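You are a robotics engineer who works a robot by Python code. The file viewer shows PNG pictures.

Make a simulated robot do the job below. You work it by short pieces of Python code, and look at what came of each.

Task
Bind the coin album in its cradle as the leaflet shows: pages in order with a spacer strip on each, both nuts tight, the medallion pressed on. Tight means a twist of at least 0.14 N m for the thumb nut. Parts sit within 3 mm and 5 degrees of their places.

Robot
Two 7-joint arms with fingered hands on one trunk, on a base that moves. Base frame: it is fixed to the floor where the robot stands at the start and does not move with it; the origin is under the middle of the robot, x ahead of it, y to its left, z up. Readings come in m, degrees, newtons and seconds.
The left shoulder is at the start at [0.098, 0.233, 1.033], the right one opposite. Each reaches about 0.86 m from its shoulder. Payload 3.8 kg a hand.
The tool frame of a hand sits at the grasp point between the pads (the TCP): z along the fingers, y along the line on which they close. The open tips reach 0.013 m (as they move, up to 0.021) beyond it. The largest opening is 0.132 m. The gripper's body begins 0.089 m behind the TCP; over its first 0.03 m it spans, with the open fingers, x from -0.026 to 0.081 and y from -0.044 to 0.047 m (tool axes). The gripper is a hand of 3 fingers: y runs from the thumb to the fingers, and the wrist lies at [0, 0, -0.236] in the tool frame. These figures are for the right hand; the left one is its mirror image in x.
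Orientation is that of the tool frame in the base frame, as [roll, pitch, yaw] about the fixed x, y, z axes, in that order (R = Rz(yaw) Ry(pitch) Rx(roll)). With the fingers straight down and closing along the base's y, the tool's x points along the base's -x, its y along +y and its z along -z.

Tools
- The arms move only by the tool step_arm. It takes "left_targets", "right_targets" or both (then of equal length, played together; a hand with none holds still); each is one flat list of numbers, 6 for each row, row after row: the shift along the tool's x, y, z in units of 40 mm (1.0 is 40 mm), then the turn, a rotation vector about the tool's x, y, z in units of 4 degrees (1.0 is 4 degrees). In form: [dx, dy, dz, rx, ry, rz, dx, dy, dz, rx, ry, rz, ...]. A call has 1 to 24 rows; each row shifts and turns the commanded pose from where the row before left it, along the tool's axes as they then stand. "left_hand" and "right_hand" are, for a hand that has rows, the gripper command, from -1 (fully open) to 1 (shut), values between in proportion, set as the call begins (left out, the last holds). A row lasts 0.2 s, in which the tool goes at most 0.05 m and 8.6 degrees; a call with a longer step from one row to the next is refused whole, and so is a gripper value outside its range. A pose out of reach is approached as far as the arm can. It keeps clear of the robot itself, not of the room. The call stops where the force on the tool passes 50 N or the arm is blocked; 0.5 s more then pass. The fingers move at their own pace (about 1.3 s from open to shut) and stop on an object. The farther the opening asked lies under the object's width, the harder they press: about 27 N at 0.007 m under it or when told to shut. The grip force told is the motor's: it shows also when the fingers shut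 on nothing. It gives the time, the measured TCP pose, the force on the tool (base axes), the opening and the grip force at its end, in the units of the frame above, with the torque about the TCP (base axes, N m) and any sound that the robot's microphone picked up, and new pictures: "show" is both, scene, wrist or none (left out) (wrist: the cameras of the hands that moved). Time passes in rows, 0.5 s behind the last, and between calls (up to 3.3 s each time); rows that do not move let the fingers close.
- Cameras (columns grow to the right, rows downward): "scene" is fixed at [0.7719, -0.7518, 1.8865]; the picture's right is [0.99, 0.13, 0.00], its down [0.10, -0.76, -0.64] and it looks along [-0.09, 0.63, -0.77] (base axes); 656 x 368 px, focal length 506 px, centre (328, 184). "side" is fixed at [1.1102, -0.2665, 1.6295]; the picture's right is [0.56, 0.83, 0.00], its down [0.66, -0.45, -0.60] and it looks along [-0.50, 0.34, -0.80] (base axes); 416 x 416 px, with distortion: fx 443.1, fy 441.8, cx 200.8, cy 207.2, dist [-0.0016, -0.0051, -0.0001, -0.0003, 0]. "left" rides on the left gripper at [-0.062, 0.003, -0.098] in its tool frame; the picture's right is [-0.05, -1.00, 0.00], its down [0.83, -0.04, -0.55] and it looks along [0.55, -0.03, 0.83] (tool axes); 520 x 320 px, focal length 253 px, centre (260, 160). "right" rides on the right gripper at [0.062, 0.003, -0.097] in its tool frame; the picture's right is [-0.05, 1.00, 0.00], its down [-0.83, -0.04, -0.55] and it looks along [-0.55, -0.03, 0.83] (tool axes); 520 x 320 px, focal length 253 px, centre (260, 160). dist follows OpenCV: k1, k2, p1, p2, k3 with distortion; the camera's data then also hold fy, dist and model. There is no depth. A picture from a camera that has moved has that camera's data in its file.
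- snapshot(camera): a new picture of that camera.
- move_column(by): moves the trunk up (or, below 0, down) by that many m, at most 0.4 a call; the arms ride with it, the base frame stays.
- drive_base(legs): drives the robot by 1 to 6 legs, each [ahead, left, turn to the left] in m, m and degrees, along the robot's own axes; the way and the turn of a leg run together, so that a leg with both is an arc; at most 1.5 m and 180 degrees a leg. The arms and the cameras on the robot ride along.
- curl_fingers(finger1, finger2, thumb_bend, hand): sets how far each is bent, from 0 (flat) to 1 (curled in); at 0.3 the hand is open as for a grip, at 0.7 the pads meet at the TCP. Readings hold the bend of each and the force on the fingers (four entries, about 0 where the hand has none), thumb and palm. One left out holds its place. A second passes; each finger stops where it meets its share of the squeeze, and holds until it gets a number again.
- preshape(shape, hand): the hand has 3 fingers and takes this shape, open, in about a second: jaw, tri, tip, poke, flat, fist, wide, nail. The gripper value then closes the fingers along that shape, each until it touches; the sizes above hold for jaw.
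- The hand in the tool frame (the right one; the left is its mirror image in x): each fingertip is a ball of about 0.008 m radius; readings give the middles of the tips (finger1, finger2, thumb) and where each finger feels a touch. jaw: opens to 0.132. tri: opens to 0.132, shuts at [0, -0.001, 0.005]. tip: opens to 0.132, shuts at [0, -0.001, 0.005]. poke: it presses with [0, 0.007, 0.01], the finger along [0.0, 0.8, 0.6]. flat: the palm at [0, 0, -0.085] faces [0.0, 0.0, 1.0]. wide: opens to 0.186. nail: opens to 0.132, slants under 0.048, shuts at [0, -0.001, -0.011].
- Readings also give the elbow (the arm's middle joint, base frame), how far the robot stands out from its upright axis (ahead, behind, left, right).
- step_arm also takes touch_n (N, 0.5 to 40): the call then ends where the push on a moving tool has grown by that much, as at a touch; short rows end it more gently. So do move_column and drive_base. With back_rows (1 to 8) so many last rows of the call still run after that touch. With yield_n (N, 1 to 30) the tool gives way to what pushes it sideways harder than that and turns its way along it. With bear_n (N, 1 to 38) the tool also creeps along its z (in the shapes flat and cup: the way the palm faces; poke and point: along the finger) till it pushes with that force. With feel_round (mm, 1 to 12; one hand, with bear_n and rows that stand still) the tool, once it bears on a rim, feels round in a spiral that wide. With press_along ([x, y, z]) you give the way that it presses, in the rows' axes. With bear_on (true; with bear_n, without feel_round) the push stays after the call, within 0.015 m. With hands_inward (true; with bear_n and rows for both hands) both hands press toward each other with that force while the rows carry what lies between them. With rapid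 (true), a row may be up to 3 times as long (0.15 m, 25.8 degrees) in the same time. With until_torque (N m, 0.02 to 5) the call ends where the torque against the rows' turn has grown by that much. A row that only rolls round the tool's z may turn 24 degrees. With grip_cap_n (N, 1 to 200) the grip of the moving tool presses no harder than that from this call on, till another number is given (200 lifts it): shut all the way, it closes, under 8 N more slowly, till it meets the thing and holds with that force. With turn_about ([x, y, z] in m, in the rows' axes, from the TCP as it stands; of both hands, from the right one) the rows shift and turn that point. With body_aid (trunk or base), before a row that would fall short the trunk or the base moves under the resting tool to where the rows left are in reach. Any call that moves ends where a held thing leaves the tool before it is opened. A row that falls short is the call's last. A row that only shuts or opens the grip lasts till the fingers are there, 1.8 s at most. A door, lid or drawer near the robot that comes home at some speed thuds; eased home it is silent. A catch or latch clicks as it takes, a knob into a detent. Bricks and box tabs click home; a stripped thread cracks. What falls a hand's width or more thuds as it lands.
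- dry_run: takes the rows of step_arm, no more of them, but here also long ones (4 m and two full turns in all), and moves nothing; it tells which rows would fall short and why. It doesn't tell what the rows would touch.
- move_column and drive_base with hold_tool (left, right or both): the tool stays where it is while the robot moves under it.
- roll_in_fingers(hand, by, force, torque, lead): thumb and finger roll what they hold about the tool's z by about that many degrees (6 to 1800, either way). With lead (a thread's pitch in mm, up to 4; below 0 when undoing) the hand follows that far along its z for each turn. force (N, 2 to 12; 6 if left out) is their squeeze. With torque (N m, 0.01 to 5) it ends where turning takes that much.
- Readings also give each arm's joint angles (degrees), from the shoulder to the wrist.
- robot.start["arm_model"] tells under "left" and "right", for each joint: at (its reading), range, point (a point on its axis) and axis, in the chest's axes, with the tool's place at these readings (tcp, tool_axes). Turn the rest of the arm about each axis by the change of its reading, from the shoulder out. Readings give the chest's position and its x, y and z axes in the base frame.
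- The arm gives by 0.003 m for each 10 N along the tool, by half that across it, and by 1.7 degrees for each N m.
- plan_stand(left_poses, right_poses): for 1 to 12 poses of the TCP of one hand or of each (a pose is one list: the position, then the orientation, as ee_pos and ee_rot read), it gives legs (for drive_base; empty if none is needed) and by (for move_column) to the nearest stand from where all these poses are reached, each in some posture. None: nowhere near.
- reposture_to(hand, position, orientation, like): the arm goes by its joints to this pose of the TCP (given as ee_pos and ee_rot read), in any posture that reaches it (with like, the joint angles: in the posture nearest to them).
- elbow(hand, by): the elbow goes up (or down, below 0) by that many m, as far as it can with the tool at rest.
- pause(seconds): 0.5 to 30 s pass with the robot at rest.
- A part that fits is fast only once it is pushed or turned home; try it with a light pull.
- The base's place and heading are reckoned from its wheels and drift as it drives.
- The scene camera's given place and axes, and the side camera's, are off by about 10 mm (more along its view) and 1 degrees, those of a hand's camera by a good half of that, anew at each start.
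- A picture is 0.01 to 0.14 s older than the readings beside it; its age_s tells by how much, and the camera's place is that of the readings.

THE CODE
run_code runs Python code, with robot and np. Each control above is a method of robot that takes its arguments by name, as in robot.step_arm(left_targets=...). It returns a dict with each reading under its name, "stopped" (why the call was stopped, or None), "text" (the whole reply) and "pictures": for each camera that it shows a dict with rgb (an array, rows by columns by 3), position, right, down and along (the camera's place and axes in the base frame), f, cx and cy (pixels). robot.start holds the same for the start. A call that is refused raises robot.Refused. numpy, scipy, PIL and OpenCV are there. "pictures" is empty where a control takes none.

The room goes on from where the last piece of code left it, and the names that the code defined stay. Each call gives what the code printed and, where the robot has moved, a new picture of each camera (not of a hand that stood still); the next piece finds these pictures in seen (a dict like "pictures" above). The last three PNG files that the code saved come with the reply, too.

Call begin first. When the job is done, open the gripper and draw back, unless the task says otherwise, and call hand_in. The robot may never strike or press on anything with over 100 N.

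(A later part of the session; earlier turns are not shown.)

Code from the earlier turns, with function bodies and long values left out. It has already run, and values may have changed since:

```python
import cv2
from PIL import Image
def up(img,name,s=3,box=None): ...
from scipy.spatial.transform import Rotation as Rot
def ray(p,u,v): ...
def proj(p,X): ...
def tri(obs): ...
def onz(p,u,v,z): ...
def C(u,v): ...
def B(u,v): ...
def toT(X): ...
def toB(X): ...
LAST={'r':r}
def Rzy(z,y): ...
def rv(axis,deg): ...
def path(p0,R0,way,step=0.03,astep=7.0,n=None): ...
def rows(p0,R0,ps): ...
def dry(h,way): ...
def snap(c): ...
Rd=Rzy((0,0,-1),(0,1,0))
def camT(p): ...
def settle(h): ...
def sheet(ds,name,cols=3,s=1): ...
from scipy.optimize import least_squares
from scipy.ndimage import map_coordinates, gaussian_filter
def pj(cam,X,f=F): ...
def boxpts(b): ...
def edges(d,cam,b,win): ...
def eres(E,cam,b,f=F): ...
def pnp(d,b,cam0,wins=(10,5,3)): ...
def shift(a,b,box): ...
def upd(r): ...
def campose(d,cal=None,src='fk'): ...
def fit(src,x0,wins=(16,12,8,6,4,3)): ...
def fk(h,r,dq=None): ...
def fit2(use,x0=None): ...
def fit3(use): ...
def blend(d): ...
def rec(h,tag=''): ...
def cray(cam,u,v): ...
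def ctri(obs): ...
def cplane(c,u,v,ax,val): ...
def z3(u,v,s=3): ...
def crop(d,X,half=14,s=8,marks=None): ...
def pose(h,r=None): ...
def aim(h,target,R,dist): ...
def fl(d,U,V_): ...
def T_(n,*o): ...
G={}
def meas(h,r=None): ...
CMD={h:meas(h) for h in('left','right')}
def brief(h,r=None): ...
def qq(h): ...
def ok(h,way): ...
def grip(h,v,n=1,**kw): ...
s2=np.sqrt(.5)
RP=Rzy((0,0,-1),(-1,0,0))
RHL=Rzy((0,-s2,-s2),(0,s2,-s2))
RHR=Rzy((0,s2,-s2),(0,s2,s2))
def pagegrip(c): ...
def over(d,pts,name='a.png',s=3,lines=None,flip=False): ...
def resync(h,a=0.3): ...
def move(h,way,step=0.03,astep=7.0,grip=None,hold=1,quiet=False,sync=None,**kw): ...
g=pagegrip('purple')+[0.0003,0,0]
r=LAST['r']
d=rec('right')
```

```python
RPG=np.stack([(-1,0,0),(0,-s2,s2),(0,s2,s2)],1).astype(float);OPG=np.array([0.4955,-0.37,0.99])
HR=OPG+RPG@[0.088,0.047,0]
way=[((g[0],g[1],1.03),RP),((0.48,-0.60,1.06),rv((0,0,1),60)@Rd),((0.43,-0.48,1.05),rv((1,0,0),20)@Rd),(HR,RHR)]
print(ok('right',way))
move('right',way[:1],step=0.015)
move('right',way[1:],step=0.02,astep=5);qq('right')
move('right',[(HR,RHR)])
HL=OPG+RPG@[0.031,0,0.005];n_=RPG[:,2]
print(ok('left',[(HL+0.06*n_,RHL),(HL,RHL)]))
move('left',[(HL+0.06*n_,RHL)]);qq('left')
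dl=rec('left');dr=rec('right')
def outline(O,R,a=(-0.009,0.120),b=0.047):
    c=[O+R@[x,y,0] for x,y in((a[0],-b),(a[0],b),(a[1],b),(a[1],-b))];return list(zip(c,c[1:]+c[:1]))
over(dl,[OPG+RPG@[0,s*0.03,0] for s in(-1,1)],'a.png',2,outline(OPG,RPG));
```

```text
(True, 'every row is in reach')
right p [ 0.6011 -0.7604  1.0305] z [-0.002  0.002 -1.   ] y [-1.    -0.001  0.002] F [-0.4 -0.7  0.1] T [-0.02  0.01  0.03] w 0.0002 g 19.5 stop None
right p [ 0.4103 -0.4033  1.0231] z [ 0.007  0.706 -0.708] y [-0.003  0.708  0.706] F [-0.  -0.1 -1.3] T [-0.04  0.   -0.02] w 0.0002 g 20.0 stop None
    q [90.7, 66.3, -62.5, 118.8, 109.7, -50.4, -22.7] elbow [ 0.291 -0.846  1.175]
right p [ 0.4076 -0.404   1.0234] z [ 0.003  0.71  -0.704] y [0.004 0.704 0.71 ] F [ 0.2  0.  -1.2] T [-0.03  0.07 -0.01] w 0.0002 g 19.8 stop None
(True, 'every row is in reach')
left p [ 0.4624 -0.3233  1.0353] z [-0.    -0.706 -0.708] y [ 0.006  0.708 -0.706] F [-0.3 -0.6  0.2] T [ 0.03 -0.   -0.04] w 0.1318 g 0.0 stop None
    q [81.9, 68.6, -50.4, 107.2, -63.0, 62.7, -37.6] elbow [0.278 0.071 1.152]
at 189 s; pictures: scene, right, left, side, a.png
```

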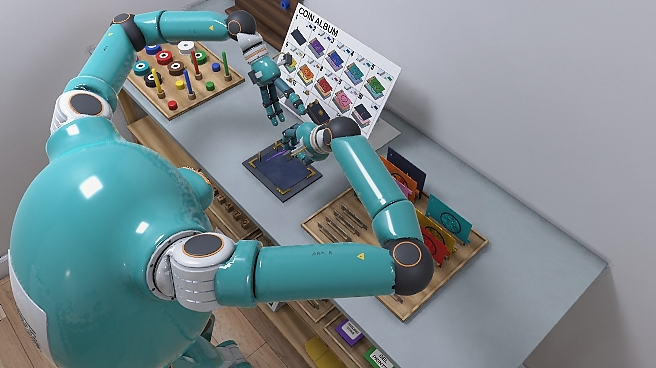

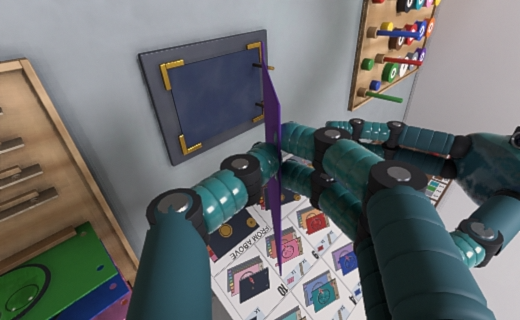

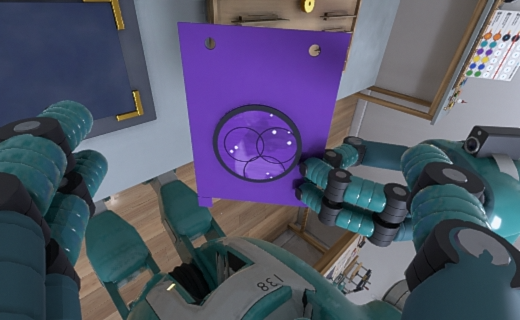

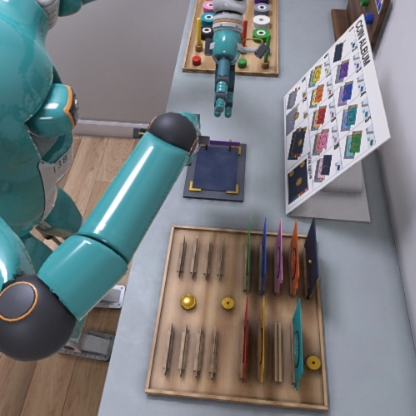

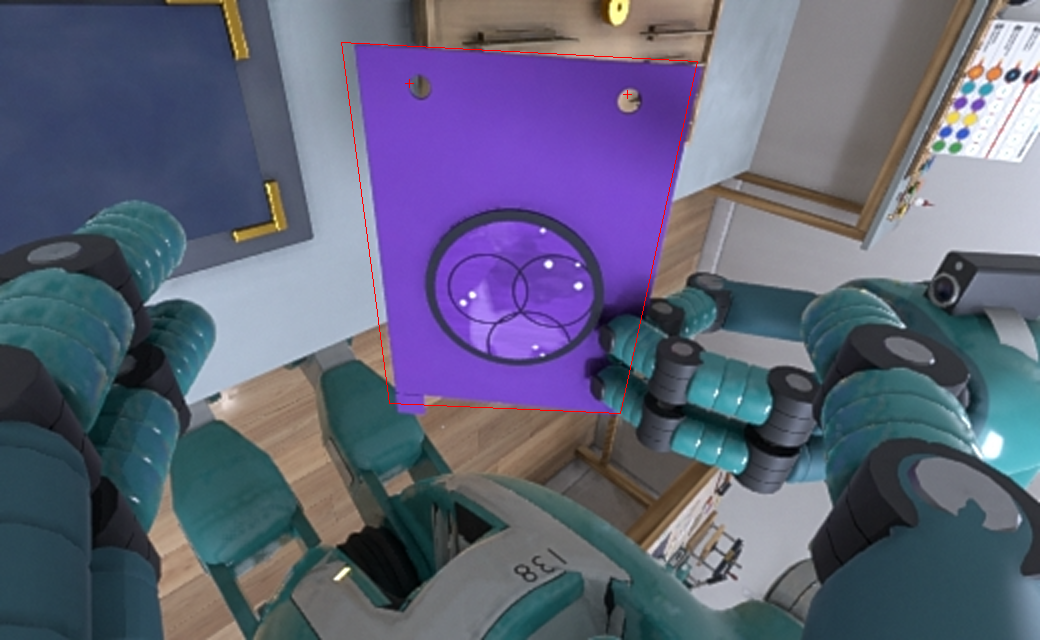

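```python
MOD={'page':dict(a0=-0.009,a1=0.120,b=0.047,t=0.002,r=0.00325,hb=0.03),
     'strip':dict(a0=-0.010,a1=0.010,b=0.047,t=0.002,r=0.00325,hb=0.03),
     'cover':dict(a0=-0.011,a1=0.121,b=0.0505,t=0.002,r=0.00325,hb=0.03)}
def samples(m):
    P=[];N=[];K=[]
    for s in(-1,1):
        for u in np.linspace(0.08,0.92,30 if m['a1']>0.05 else 8):P.append((m['a0']+u*(m['a1']-m['a0']),s*m['b']));N.append((0,s));K.append(0)
    for a,s in((m['a0'],-1),(m['a1'],1)):
        for u in np.linspace(-0.93,0.93,30):P.append((a,u*m['b']));N.append((s,0));K.append(1)
    for s in(-1,1):
        for th in np.linspace(0,2*np.pi,20,endpoint=False):
            c=np.array([np.cos(th),np.sin(th)]);P.append(np.array([0,s*m['hb']])+m['r']*c);N.append(-c);K.append(2 if s<0 else 3)
    return np.c_[np.array(P),np.zeros(len(P))],np.c_[np.array(N,float),np.zeros(len(P))],np.array(K)
def silh(cam,O,R,m):
    P,N,K=samples(m);c=(cam[0]-O)@R
    vis=((c-P)*N).sum(1)>0;P=P.copy();P[:,2]=np.where(vis,-1,1)*np.sign(c[2])*m['t']/2
    T=np.cross(N,[0,0,1.]);return P,N,T,K
def lab(d):
    if 'lab' not in d:d['lab']=cv2.cvtColor(d['rgb'].astype(np.float32)/255,cv2.COLOR_RGB2Lab)
    return d['lab']
def samp(im,q):
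    return np.stack([map_coordinates(im[...,c],[q[...,1],q[...,0]],order=1,mode='nearest') for c in range(3)],-1)
def matcol(d,O,R,m):
    X=np.array([O+R@[a,b,0] for a in np.linspace(-0.005,0.005 if m['a1']<0.05 else 0.03,5) for b in np.linspace(-0.02,0.02,9)])
    q=pj(d['cam'],X);q=q[(q[:,0]>0)&(q[:,0]<519)&(q[:,1]>0)&(q[:,1]<319)]
    return np.median(samp(lab(d),q),0)
def cdist(c,col):
    # colour distance that forgives shading
    k=(c[...,0]+16)/(col[0]+16)
    return np.sqrt(((c[...,1:]-np.clip(k,0.5,1.3)[...,None]*col[1:])**2).sum(-1)+(0.3*(c[...,0]-col[0]))**2)
def detect(d,O,R,m,win,col,tol):
    cam=d['cam'];P,N,T,K=silh(cam,O,R,m)
    q=pj(cam,O+P@R.T);t=pj(cam,O+(P+1e-4*T)@R.T)-q;t/=np.linalg.norm(t,axis=1)[:,None]
    n=np.stack([t[:,1],-t[:,0]],1);n*=np.sign(((pj(cam,O+(P+1e-4*N)@R.T)-q)*n).sum(1))[:,None]
    ss=np.arange(-win-2.5,win+2.51,0.25)
    pr=np.mean([samp(lab(d),q[:,None]+k*t[:,None]+ss[None,:,None]*n[:,None]) for k in(-.6,0,.6)],0)
    gd=np.linalg.norm(pr[:,13:-7]-pr[:,7:-13],axis=2);s0=ss[10:-10]
    di=cdist(pr[:,:-20],col);do=cdist(pr[:,20:],col)
    out=[]
    for i in range(len(q)):
        if not(3<q[i,0]<516 and 3<q[i,1]<316):continue
        sc_=gd[i]*(di[i]<tol)*(do[i]>di[i]+tol*0.3)*np.exp(-0.5*(s0/(win*1.2))**2)
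        if K[i]>=2:sc_=sc_*(s0<max(3,win*0.7))
        k=np.argmax(sc_)
        if sc_[k]<4 or k==0 or k==len(s0)-1:continue
        lo,hi=max(0,k-4),k+5;w=np.clip(gd[i,lo:hi]-0.55*gd[i,lo:hi].max(),0,None);so=s0[lo:hi]@w/w.sum()
        out.append((i,*(q[i]+so*n[i]),*n[i],K[i]))
    return np.array(out).reshape(-1,6)
def platefit(ds,O,R,m,wins=(9,6,4,2.5,2),tol=14,col=None,prior=(0.01,0.1),free=(),verbose=True):
    if isinstance(ds,dict):ds=[ds]
    m=dict(m);O0,R0=O.copy(),R.copy();x=np.zeros(6+len(free));m0=dict(m)
    def un(x):
        mm=dict(m0)
        for k,v in zip(free,x[6:]):mm[k]=m0[k]+v
        return O0+x[:3],Rot.from_rotvec(x[3:6]).as_matrix()@R0,mm
    for win in wins:
        O,R,m=un(x)
        Es=[detect(d,O,R,m,win,matcol(d,O,R,m) if col is None else col,tol) for d in ds]
        def f(x):
            O,R,m=un(x);o=[]
            for d,E in zip(ds,Es):
                P=silh(d['cam'],O,R,m)[0][E[:,0].astype(int)];o.append(((pj(d['cam'],O+P@R.T)-E[:,1:3])*E[:,3:5]).sum(1))
            return np.concatenate(o+[x[:3]/prior[0],x[3:6]/prior[1],x[6:]/0.002])
        s=least_squares(f,x,loss='cauchy',f_scale=max(0.4,win/5),x_scale=np.r_[[.001]*3,[.01]*3,[.001]*len(free)]);x=s.x
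    O,R,m=un(x);res=s.fun[:-len(x)];E=np.vstack(Es);good=abs(res)<0.7
    info=dict(med=np.median(abs(res)),n=[int((good&(E[:,5]==k)).sum()) for k in range(4)],E=Es,m=m)
    if verbose:print('fit med',round(info['med'],2),'inliers',info['n'],'of',len(res),'dO',((O-O0)@R0*1000).round(1),'dR',(np.degrees(x[3:6])@R0).round(1),{k:round(m[k],5) for k in free})
    return O,R,info
def show(d,O,R,m,info=None,s=3,extra=(),box=None):
    im=cv2.resize(d['rgb'],None,fx=s,fy=s,interpolation=cv2.INTER_CUBIC)
    f=lambda q:tuple(((np.array(q)+.5)*s-.5).round().astype(int).tolist())
    for q in pj(d['cam'],O+silh(d['cam'],O,R,m)[0]@R.T):cv2.circle(im,f(q),1,(255,0,0),-1)
    for X in extra:cv2.drawMarker(im,f(pj(d['cam'],X) if len(X)==3 else X),(0,255,255),cv2.MARKER_CROSS,9,1)
    if box:im=im[box[1]*s:box[3]*s,box[0]*s:box[2]*s]
    return im
def save(im,n='a.png'):Image.fromarray(im).save(n)
O,R,inf=platefit(dl,OPG,RPG,MOD['page'],free=('a0','a1','b','r'))
save(show(dl,O,R,inf['m'],s=4,box=(150,0,390,230)))
save(show(dr,O,R,inf['m'],s=3,box=(200,0,360,320)),'b.png')
```

```text
fit med 0.08 inliers [48, 56, 20, 20] of 144 dO [ 2.2  1.3 -5.6] dR [ 4.8 -0.3 -0. ] {'a0': np.float64(-0.00991), 'a1': np.float64(0.11922), 'b': np.float64(0.04768), 'r': np.float64(0.0032)}
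at 189 s; pictures: a.png, b.png
```

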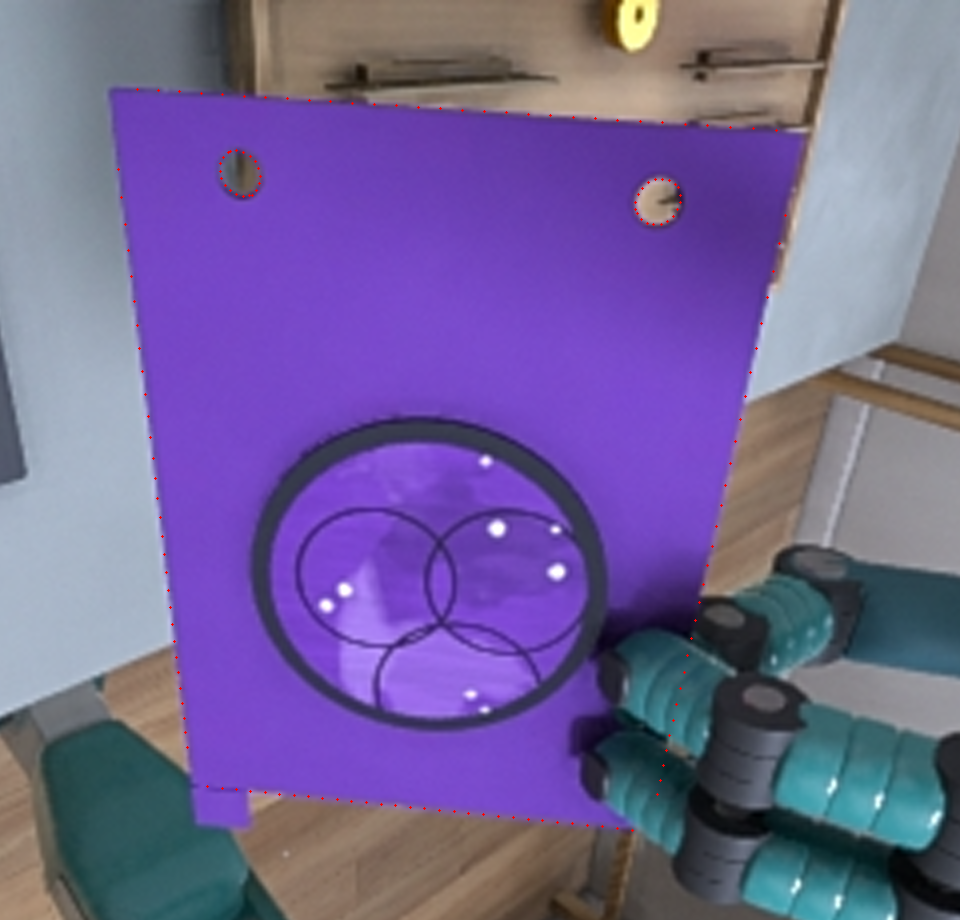

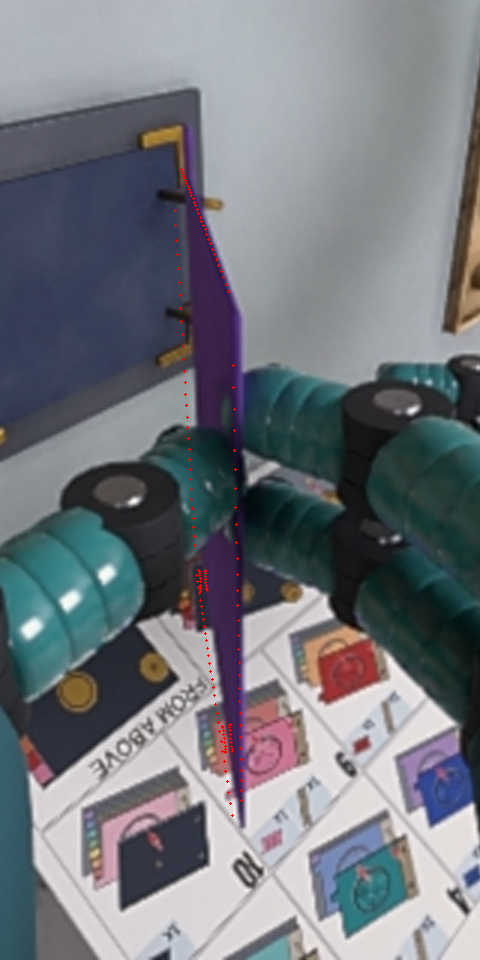

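```python
k=0.993
MOD['page'].update(a0=-0.00991*k,a1=0.11922*k,b=0.04768*k,r=0.0032*k,hb=0.03*k)
O,R,inf=platefit(dl,O,R,MOD['page'],wins=(3,2))
FL=np.diag([1.,-1,-1])
resync('left',0.7)
def lgrip(O,R,a=0.031,c=0.005):return O+R@[a,0,c],R@FL
P,Rt=lgrip(O,R)
move('left',[(P+0.025*R[:,2],Rt)],grip=-0.7,hold=2)
dl=rec('left');O,R,inf=platefit(dl,O,R,MOD['page'],wins=(5,3,2))
P,Rt=lgrip(O,R)
move('left',[(P,Rt)],step=0.005,touch_n=3)
dl=rec('left');dr=rec('right');O,R,inf=platefit(dl,O,R,MOD['page'],wins=(5,3,2))
def intool(d,O,R):
    return d['Rb'].T@(O-d['Pb']),d['Rb'].T@R
o,r_=intool(dl,O,R);print(o,np.degrees(Rot.from_matrix(r_@FL).as_rotvec()),dl['r']['left_fingertips'],dl['r']['left_width'])
save(show(dl,O,R,inf['m'],s=2));save(show(dr,O,R,inf['m'],s=3),'b.png')
```

```text
fit med 0.08 inliers [48, 56, 20, 20] of 144 dO [-0.2  0.1  1.1] dR [-0. -0.  0.] {}
left p [ 0.4637 -0.351   1.0088] z [-0.011 -0.764 -0.645] y [-0.004  0.645 -0.764] F [ 0.3 -0.5 -0.4] T [-0.01 -0.02 -0.01] w 0.1094 g 0.0 stop None
fit med 0.09 inliers [49, 55, 20, 19] of 144 dO [-0.8  0.2 -0.9] dR [-0.3 -0.1 -0. ] {}
left p [ 0.4633 -0.3707  0.9896] z [-0.007 -0.76  -0.65 ] y [ 0.001  0.65  -0.76 ] F [-0.5  0.8  0.4] T [ 0.02 -0.01  0.01] w 0.111 g 0.1 stop None
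fit med 0.16 inliers [49, 54, 13, 11] of 143 dO [ 0.6 -0.2 -0.2] dR [-0.1  0.1 -0.1] {}
[-0.0302 -0.0003  0.0046] [-0.0918 -0.0541  0.0004] [[-0.0112, 0.0641, 0.0059], [0.0126, 0.0635, 0.0059], [0.0002, -0.0652, 0.0037]] 0.111
at 192 s; pictures: scene, left, side, a.png, b.png
```

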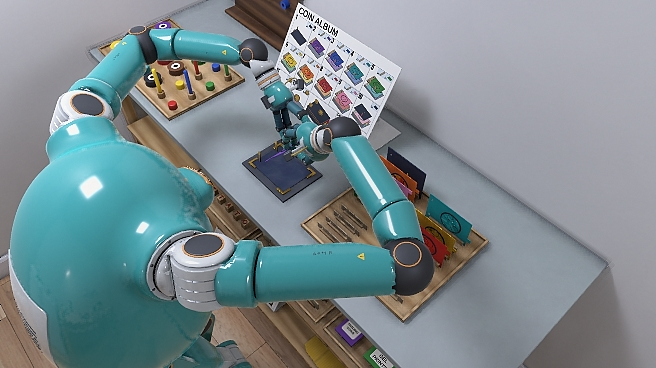

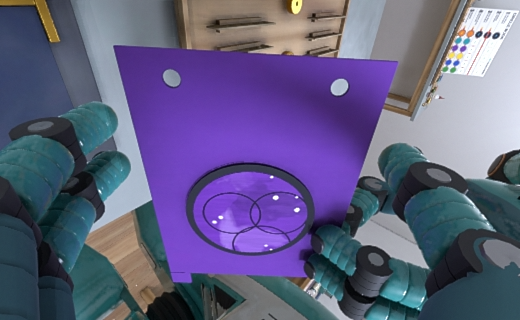

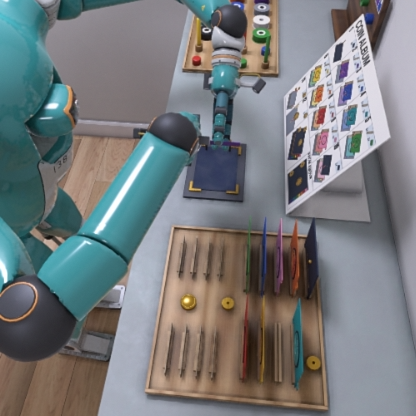

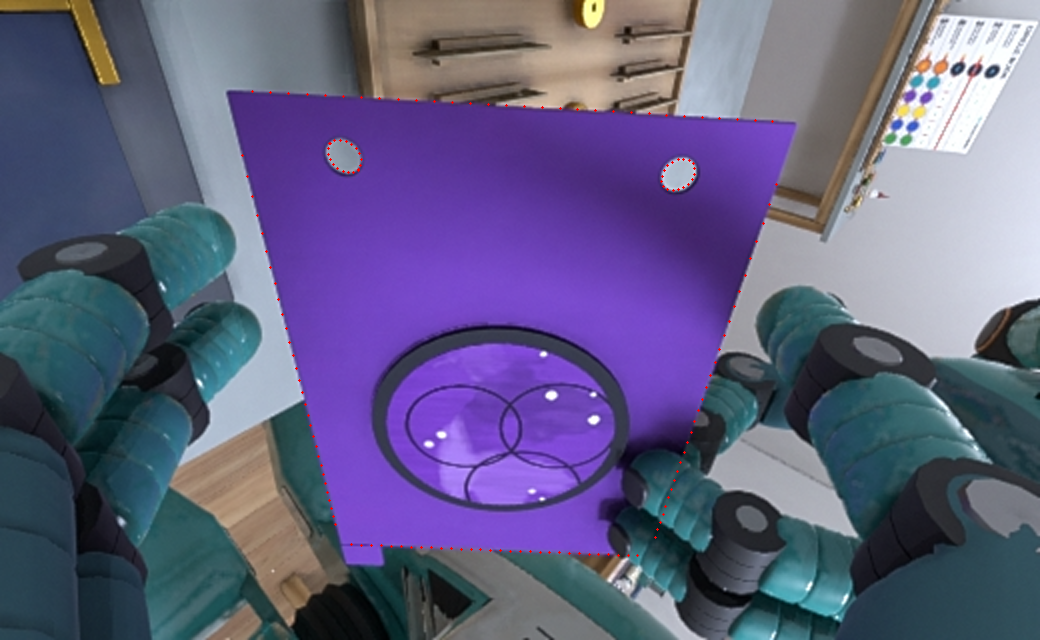

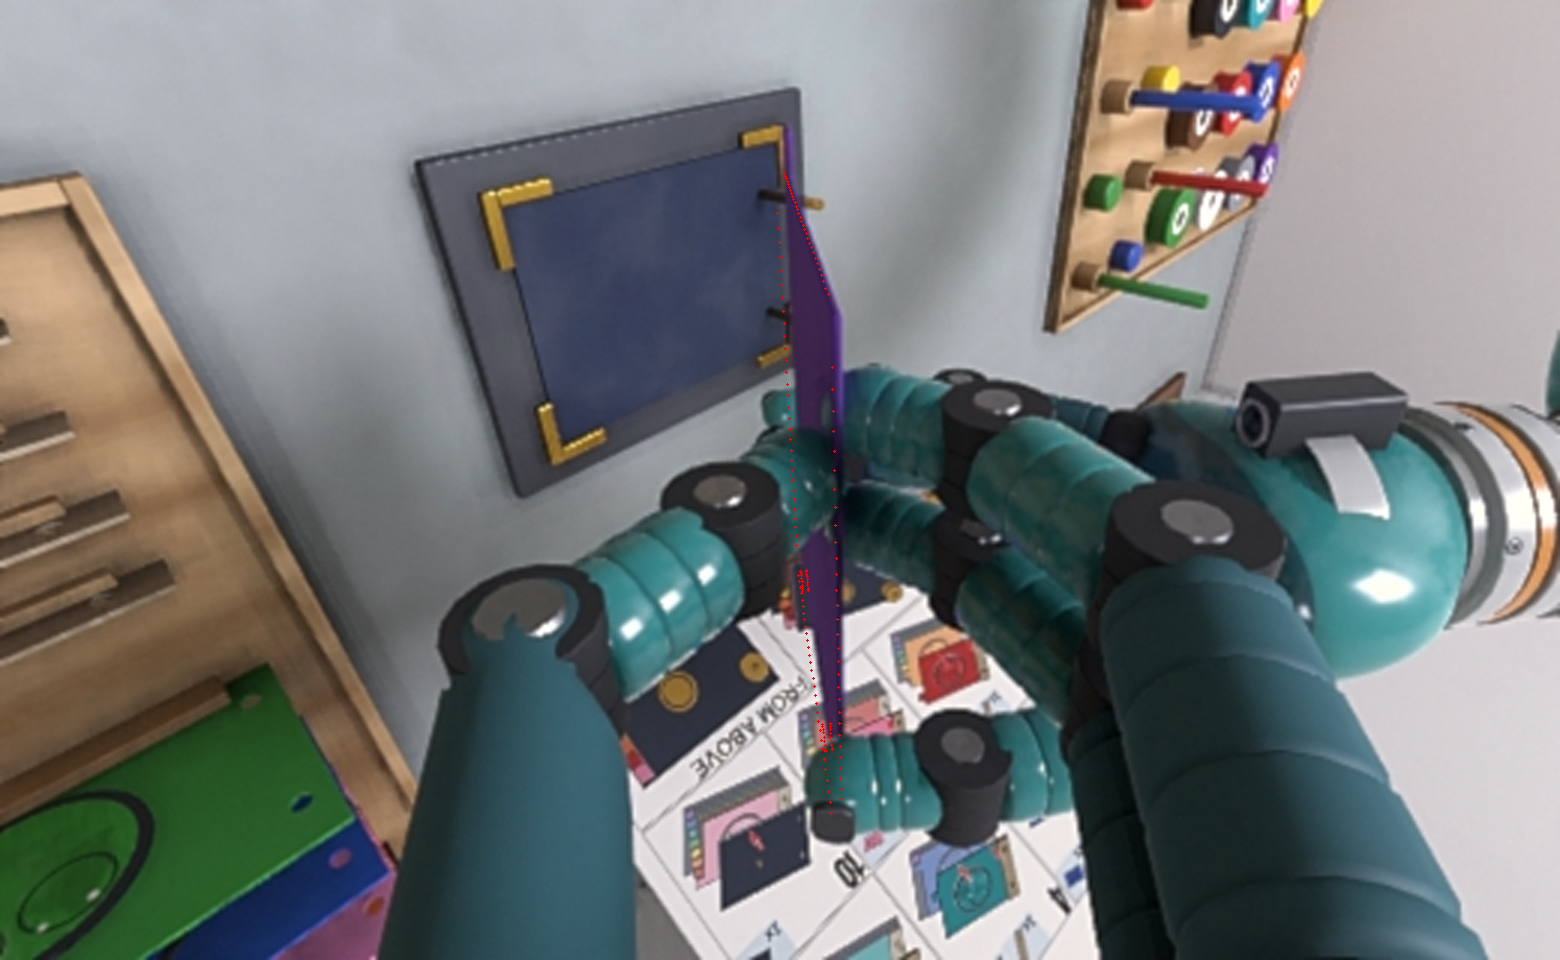

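```python
P,Rt=lgrip(O,R,c=0.0033)
move('left',[(P,Rt)])
r=grip('left',1.0,1,grip_cap_n=12);brief('left');brief('right')
r=upd(robot.pause(seconds=0.5));brief('left');brief('right')
print(r['left_fingertips'],r.get('left_touch'),r['left_finger forces'])
dl=rec('left');dr=rec('right');O,R,inf=platefit(dl,O,R,MOD['page'],wins=(5,3,2))
o,r_=intool(dl,O,R);print(o,np.degrees(Rot.from_matrix(r_@FL).as_rotvec()))
save(show(dl,O,R,inf['m'],s=2));save(show(dr,O,R,inf['m'],s=3),'b.png')
```

```text
left p [ 0.4631 -0.372   0.99  ] z [-0.006 -0.76  -0.65 ] y [ 0.    0.65 -0.76] F [ 0.3 -0.7 -0.1] T [-0.02 -0.    0.01] w 0.111 g 0.1 stop None
left p [ 0.463  -0.3719  0.9896] z [-0.007 -0.76  -0.65 ] y [ 0.001  0.65  -0.76 ] F [ 0.1 -0.1 -0.2] T [-0.   -0.01  0.04] w 0.0924 g 11.9 stop None
right p [ 0.4073 -0.4042  1.0229] z [ 0.002  0.71  -0.704] y [0.004 0.704 0.71 ] F [-0.4  0.  -0.3] T [ 0.02  0.01 -0.02] w 0.0002 g 20.7 stop None
left p [ 0.4634 -0.3727  0.9899] z [-0.005 -0.762 -0.648] y [ 0.     0.648 -0.762] F [-0.4 -1.3  1.1] T [-0.05  0.03  0.02] w 0.0785 g 11.7 stop None
right p [ 0.407  -0.4037  1.0223] z [ 0.001  0.711 -0.704] y [0.004 0.704 0.711] F [-0.5  1.6 -1.7] T [0.06 0.05 0.02] w 0.0002 g 20.0 stop None
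[[-0.0114, 0.0463, 0.0048], [0.0125, 0.046, 0.0049], [0.0003, -0.051, 0.0036]] [[-0.0118, 0.0496, -0.0138], [0.0109, 0.0489, -0.0137], [0.0001, -0.0443, 0.0022]] [5.6, 4.1, 0.1, 0.0, 11.7, 0.0]
fit med 0.15 inliers [41, 54, 12, 8] of 139 dO [ 1.4 -2.6  8.2] dR [-10.    0.9   2. ] {}
[-0.0291  0.0034 -0.0052] [-10.2953  -0.8952  -1.9499]
at 195 s; pictures: scene, left, side, a.png, b.png
```

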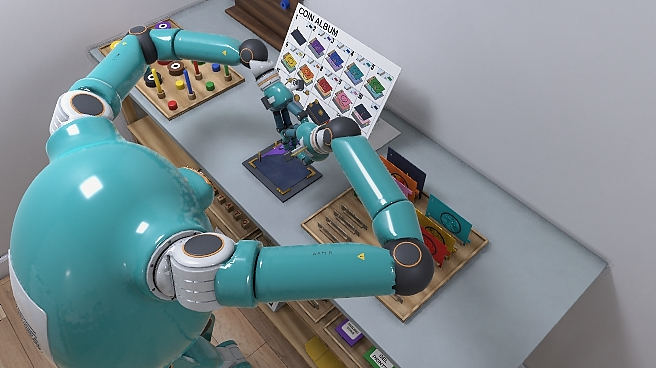

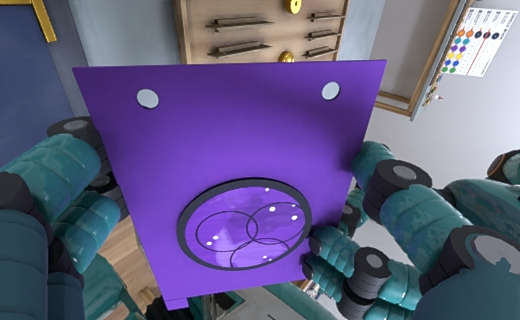

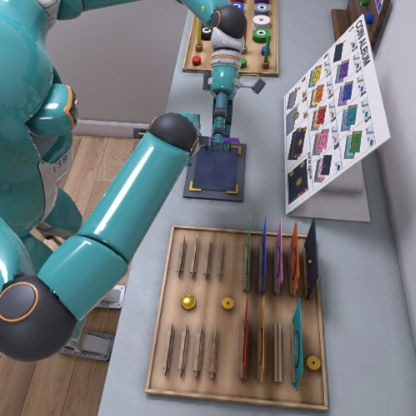

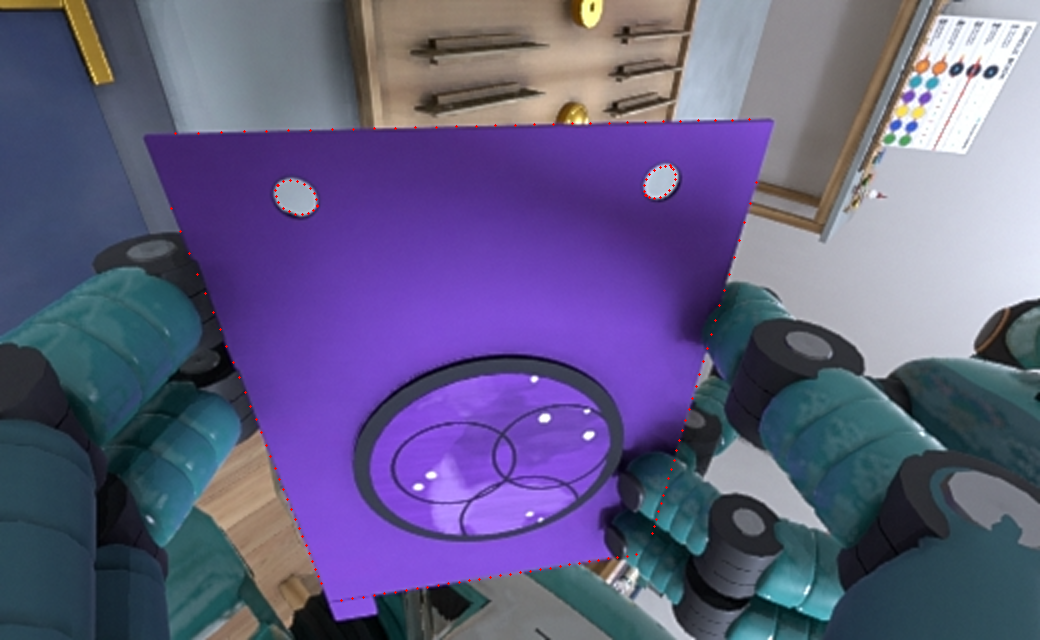

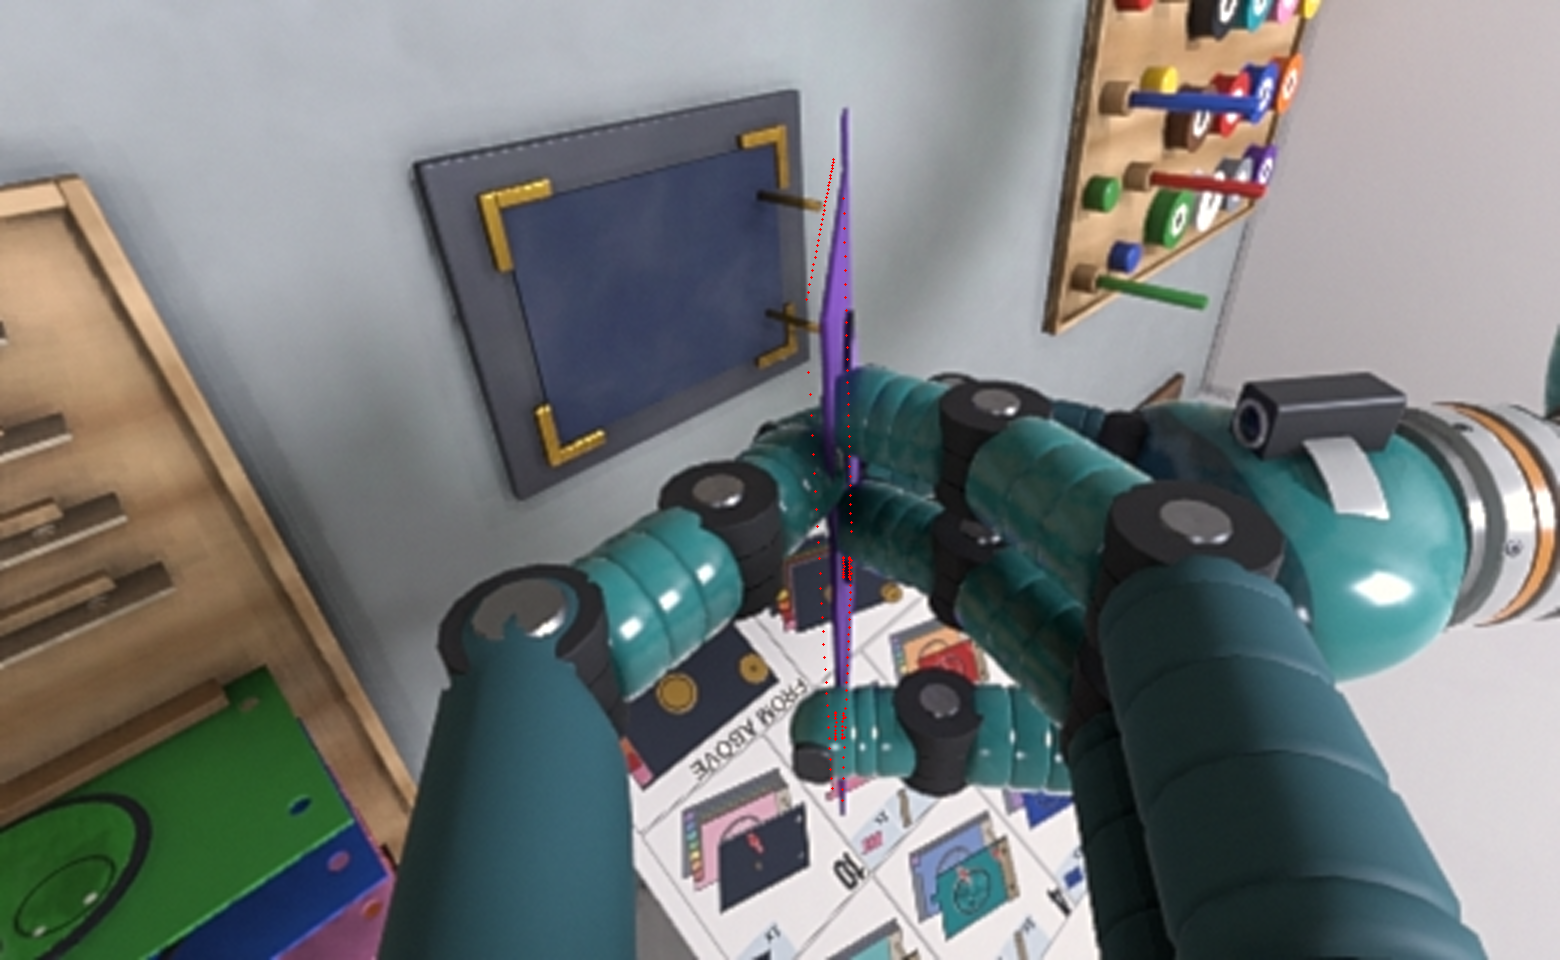

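```python
r=grip('left',-0.65,5);brief('left')
dl=rec('left');P0,R0=CMD['left'];O,R,inf=platefit(dl,P0+R0@[-0.031,0,0.003],R0@FL,MOD['page'])
def st(d,O,R,h='left'):
    o,r_=intool(d,O,R);r=d['r']
    print('t',r['clock'],'in tool',(o*1000).round(1),np.degrees(Rot.from_matrix(r_@FL).as_rotvec()).round(1),'w',r[h+'_width'],'ff',r[h+'_finger forces'],'touch',r.get(h+'_touch'))
st(dl,O,R)
P,Rt=lgrip(O,R,c=0.004)
move('left',[(P,Rt)])
r=grip('left',1.0,1,grip_cap_n=3)
for i in range(5):
    dl=rec('left');O,R,inf=platefit(dl,O,R,MOD['page'],verbose=False);st(dl,O,R)
    upd(robot.pause(seconds=1.0))
```

```text
left p [ 0.4631 -0.3724  0.9893] z [-0.006 -0.76  -0.65 ] y [-0.    0.65 -0.76] F [-0.2  0.3 -0.6] T [ 0.02  0.02 -0.05] w 0.1092 g 0.0 stop None
fit med 0.17 inliers [49, 54, 11, 8] of 143 dO [ 0.2 -0.3  2.5] dR [-5.   0.1  0.4] {}
t 196.9 in tool [-30.7   0.4  -0.1] [-5.1 -0.2 -0.3] w 0.1092 ff [0.0, 0.1, 0.0, 0.0, 0.0, 0.0] touch None
left p [ 0.4637 -0.3691  0.9917] z [-0.002 -0.701 -0.713] y [-0.008  0.713 -0.701] F [0.2 0.  0.6] T [ 0.02 -0.01  0.04] w 0.1092 g 0.0 stop None
t 199.1 in tool [-30.7  -1.9   2.6] [-1.5 -0.1  1.1] w 0.0897 ff [1.5, 1.0, 0.1, 0.0, 1.8, 0.0] touch [[-0.0112, 0.0461, 0.0013], [0.0118, 0.0468, 0.0013], [0.0003, -0.0489, 0.0024]]
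t 200.1 in tool [-30.7  -1.9   2.1] [-1.8 -0.3  1.2] w 0.0885 ff [2.2, 1.5, 0.0, 0.0, 2.9, 0.1] touch [[-0.011, 0.0465, 0.0004], [0.0115, 0.0474, -0.0005], [-0.0003, -0.0499, 0.0018]]
t 201.1 in tool [-30.7  -1.9   2.1] [-1.7 -0.3  1.2] w 0.0885 ff [2.2, 1.5, 0.0, 0.1, 2.8, 0.0] touch [[-0.0108, 0.0464, -0.0001], [0.0119, 0.0471, -0.0003], [-0.0006, -0.0495, 0.0021]]
t 202.1 in tool [-30.7  -1.9   2.1] [-1.8 -0.3  1.2] w 0.0885 ff [2.2, 1.5, 0.0, 0.1, 2.9, 0.0] touch [[-0.0117, 0.0456, -0.0005], [0.0125, 0.0473, 0.0001], [0.0002, -0.049, 0.0024]]
t 203.1 in tool [-30.7  -1.9   2.1] [-1.8 -0.3  1.2] w 0.0885 ff [2.2, 1.5, 0.0, 0.0, 2.8, 0.1] touch [[-0.0111, 0.0461, 0.0007], [0.0118, 0.0474, -0.0005], [0.0, -0.049, 0.0018]]
at 204 s; pictures: scene, left, side
```

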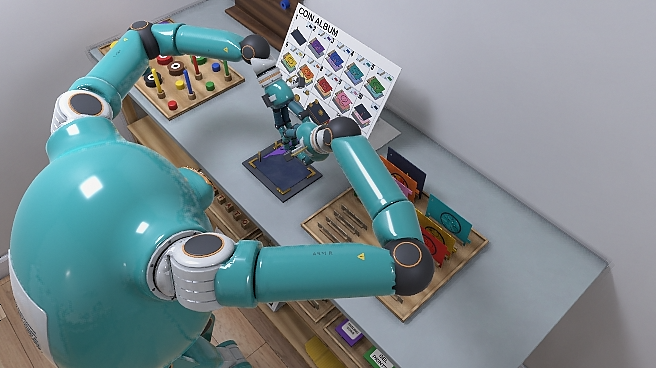

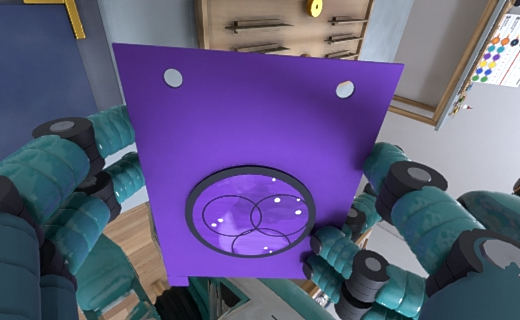

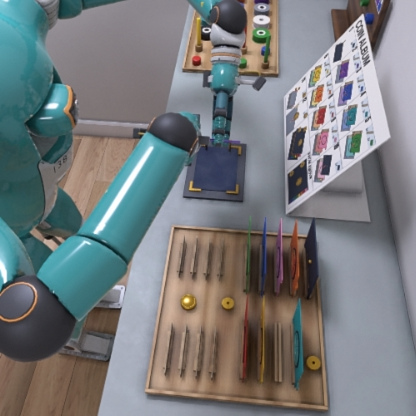

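```python
r=grip('right',0.87,3);brief('right');print(r['right_finger forces'])
for i in range(4):
    dl=rec('left');O,R,inf=platefit(dl,O,R,MOD['page'],verbose=False);st(dl,O,R)
    upd(robot.pause(seconds=1.5))
print(LAST['r']['right_finger forces'])
```

```text
right p [ 0.4074 -0.4032  1.0228] z [ 0.002  0.711 -0.704] y [0.004 0.704 0.711] F [0.1 0.1 0. ] T [-0.    0.02  0.04] w 0.0091 g 0.0 stop None
[0.0, 0.0, 0.0, 0.1, 0.0, 0.0]
t 205.5 in tool [-30.4  -2.    0.3] [-2.2 -3.2  1.1] w 0.0884 ff [1.4, 1.5, 0.1, 0.1, 2.9, 0.0] touch [[-0.0105, 0.0456, -0.0011], [0.0116, 0.0474, 0.0003], [0.0, -0.0494, 0.0022]]
t 207.0 in tool [-30.4  -2.    0.2] [-2.2 -3.3  1.1] w 0.0884 ff [1.5, 1.4, 0.0, 0.0, 3.0, 0.0] touch [[-0.0111, 0.0462, -0.001], [0.0116, 0.0469, -0.0002], [0.0001, -0.0491, 0.0024]]
t 208.5 in tool [-30.4  -2.    0.2] [-2.2 -3.3  1.1] w 0.0884 ff [1.5, 1.4, 0.0, 0.0, 2.9, 0.0] touch [[-0.0112, 0.0462, -0.0012], [0.0118, 0.0468, 0.0001], [-0.0006, -0.0481, 0.0021]]
t 210.0 in tool [-30.4  -2.    0.2] [-2.2 -3.3  1.1] w 0.0884 ff [1.5, 1.4, 0.0, 0.0, 3.0, 0.1] touch [[-0.0115, 0.0459, -0.0015], [0.0123, 0.0469, -0.0002], [-0.0004, -0.0491, 0.0024]]
[0.0, 0.0, 0.0, 0.0, 0.0, 0.0]
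at 211 s; pictures: scene, right, side
```

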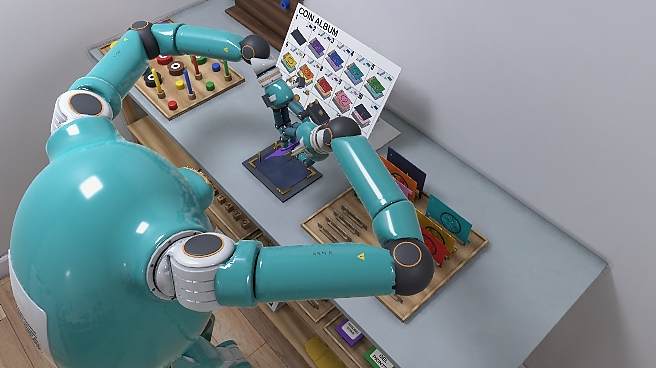

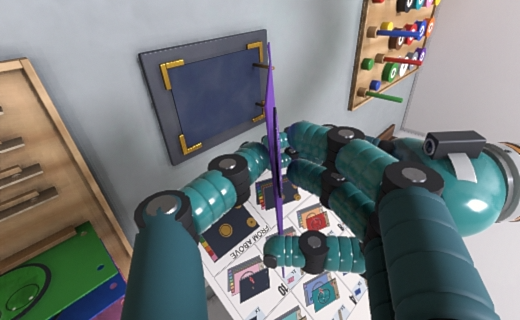

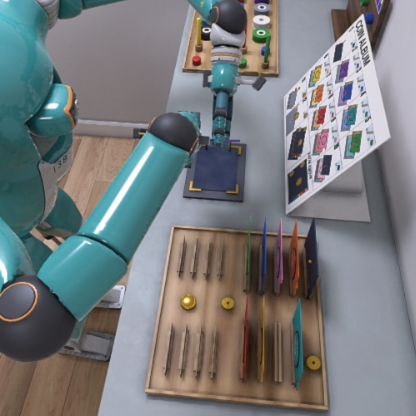

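```python
for gv in (0.80,0.74):
    r=grip('right',gv,3);print(r['right_width'],r['right_finger forces'],r.get('right_touch'))
    for i in range(2):
        dl=rec('left');O,R,inf=platefit(dl,O,R,MOD['page'],verbose=False);st(dl,O,R)
        upd(robot.pause(seconds=1.0))
dr=rec('right');save(show(dr,O,R,inf['m'],s=4,box=(170,20,400,300)),'b.png')
```

```text
0.0125 [0.0, 0.0, 0.1, 0.0, 0.1, 0.0] None
t 212.4 in tool [-30.2  -2.   -1.7] [-2.7 -6.2  1.1] w 0.0881 ff [1.3, 1.4, 0.1, 0.0, 2.9, 0.1] touch [[-0.012, 0.0463, -0.0017], [0.0117, 0.047, 0.0003], [0.0006, -0.0493, 0.0026]]
t 213.4 in tool [-30.2  -2.   -1.7] [-2.7 -6.2  1.1] w 0.0881 ff [1.3, 1.3, 0.0, 0.0, 2.8, 0.0] touch [[-0.0104, 0.046, -0.0026], [0.0115, 0.0466, 0.0002], [-0.0001, -0.0486, 0.0021]]
0.0168 [0.0, 0.0, 0.1, 0.0, 0.1, 0.0] None
t 215.4 in tool [-30.  -2.  -3.] [-3.  -8.2  1.1] w 0.0878 ff [1.2, 1.4, 0.0, 0.0, 2.7, 0.0] touch [[-0.0104, 0.0463, -0.0028], [0.0116, 0.0472, -0.0003], [-0.0006, -0.0486, 0.0022]]
t 216.4 in tool [-29.9  -2.   -3. ] [-3.  -8.2  1.1] w 0.0878 ff [1.0, 1.4, 0.0, 0.0, 2.6, 0.1] touch [[-0.0113, 0.0463, -0.0032], [0.0114, 0.047, 0.0005], [-0.0004, -0.0489, 0.0029]]
at 217 s; pictures: scene, right, side, b.png
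```

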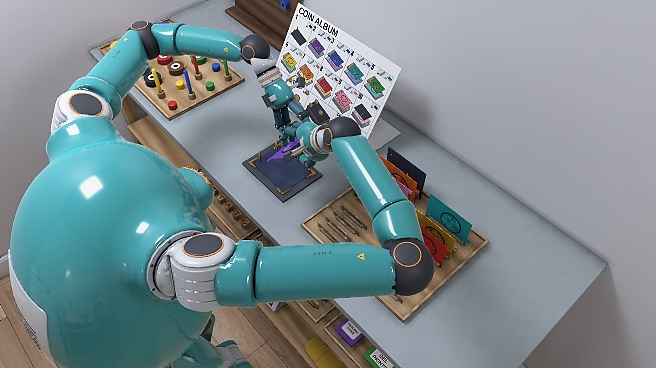

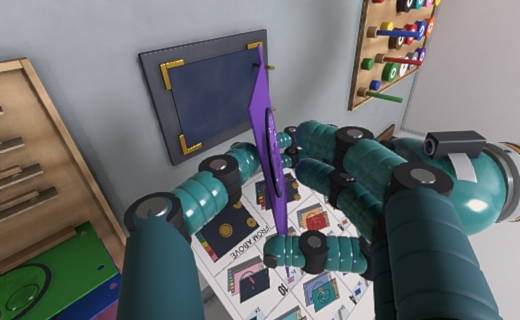

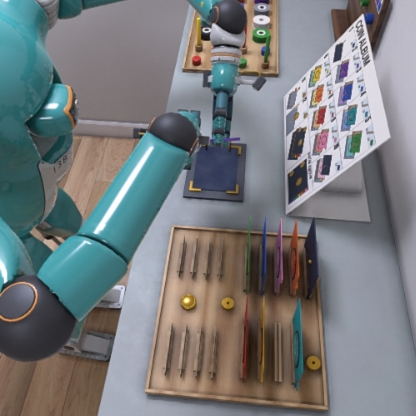

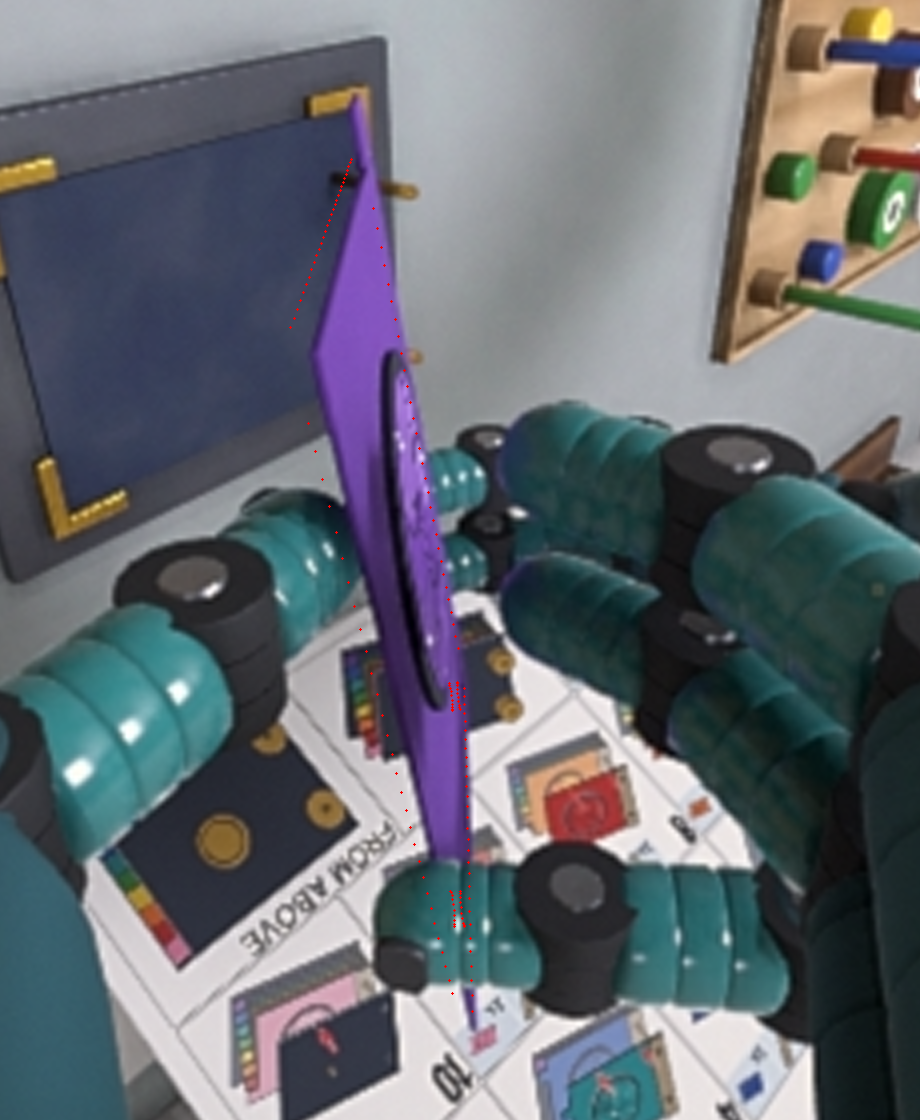

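```python
r=grip('right',1.0,3);brief('right')
r=grip('left',-0.65,5);brief('left')
dl=rec('left');P0,R0=CMD['left'];O,R,inf=platefit(dl,P0+R0@[-0.031,0,0.003],R0@FL,MOD['page']);st(dl,O,R)
print('in right tool',meas('right')[1].T@(O+R@[0.088,0.047,0]-meas('right')[0]))
def lgrip(O,R,a=0.040,c=0.0012,phi=4,yo=-0.0005):
    Rt=R@FL@rv((1,0,0),-phi);return O+R@[a,0,0]-Rt@[0,yo,c],Rt
P,Rt=lgrip(O,R);move('left',[(P,Rt)],step=0.004,astep=2)
dl=rec('left');O,R,inf=platefit(dl,O,R,MOD['page']);st(dl,O,R)
save(show(dl,O,R,inf['m'],s=2))
```

```text
right p [ 0.4075 -0.4031  1.0225] z [ 0.002  0.711 -0.703] y [0.004 0.703 0.711] F [-0.2  0.9  0.4] T [ 0.04  0.01 -0.01] w 0.0001 g 20.1 stop None
left p [ 0.4636 -0.3694  0.9923] z [-0.002 -0.701 -0.713] y [-0.008  0.713 -0.701] F [0.5 0.4 0. ] T [-0.03 -0.02  0.01] w 0.1077 g 0.1 stop None
fit med 0.14 inliers [49, 52, 12, 19] of 142 dO [ 0.2  2.7 -3.1] dR [ 3.2 -0.4 -0.5] {}
t 221.4 in tool [-30.2  -2.1   6.6] [3.1 0.5 0.6] w 0.1077 ff [0.0, 0.0, 0.1, 0.0, 0.0, 0.1] touch None
in right tool [ 0.0015 -0.0011 -0.0035]
left p [ 0.4547 -0.3747  0.9905] z [-0.009 -0.693 -0.721] y [-0.     0.721 -0.693] F [-0.1  0.2  0.1] T [-0.02 -0.02  0.  ] w 0.1077 g 0.1 stop None
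fit med 0.12 inliers [49, 53, 13, 16] of 142 dO [0.1 0.  0. ] dR [ 0.1 -0.  -0. ] {}
t 222.3 in tool [-39.2   0.4   1.4] [3.9 0.2 0.2] w 0.1077 ff [0.0, 0.0, 0.0, 0.0, 0.1, 0.0] touch None
at 222 s; pictures: scene, right, left, side, a.png
```

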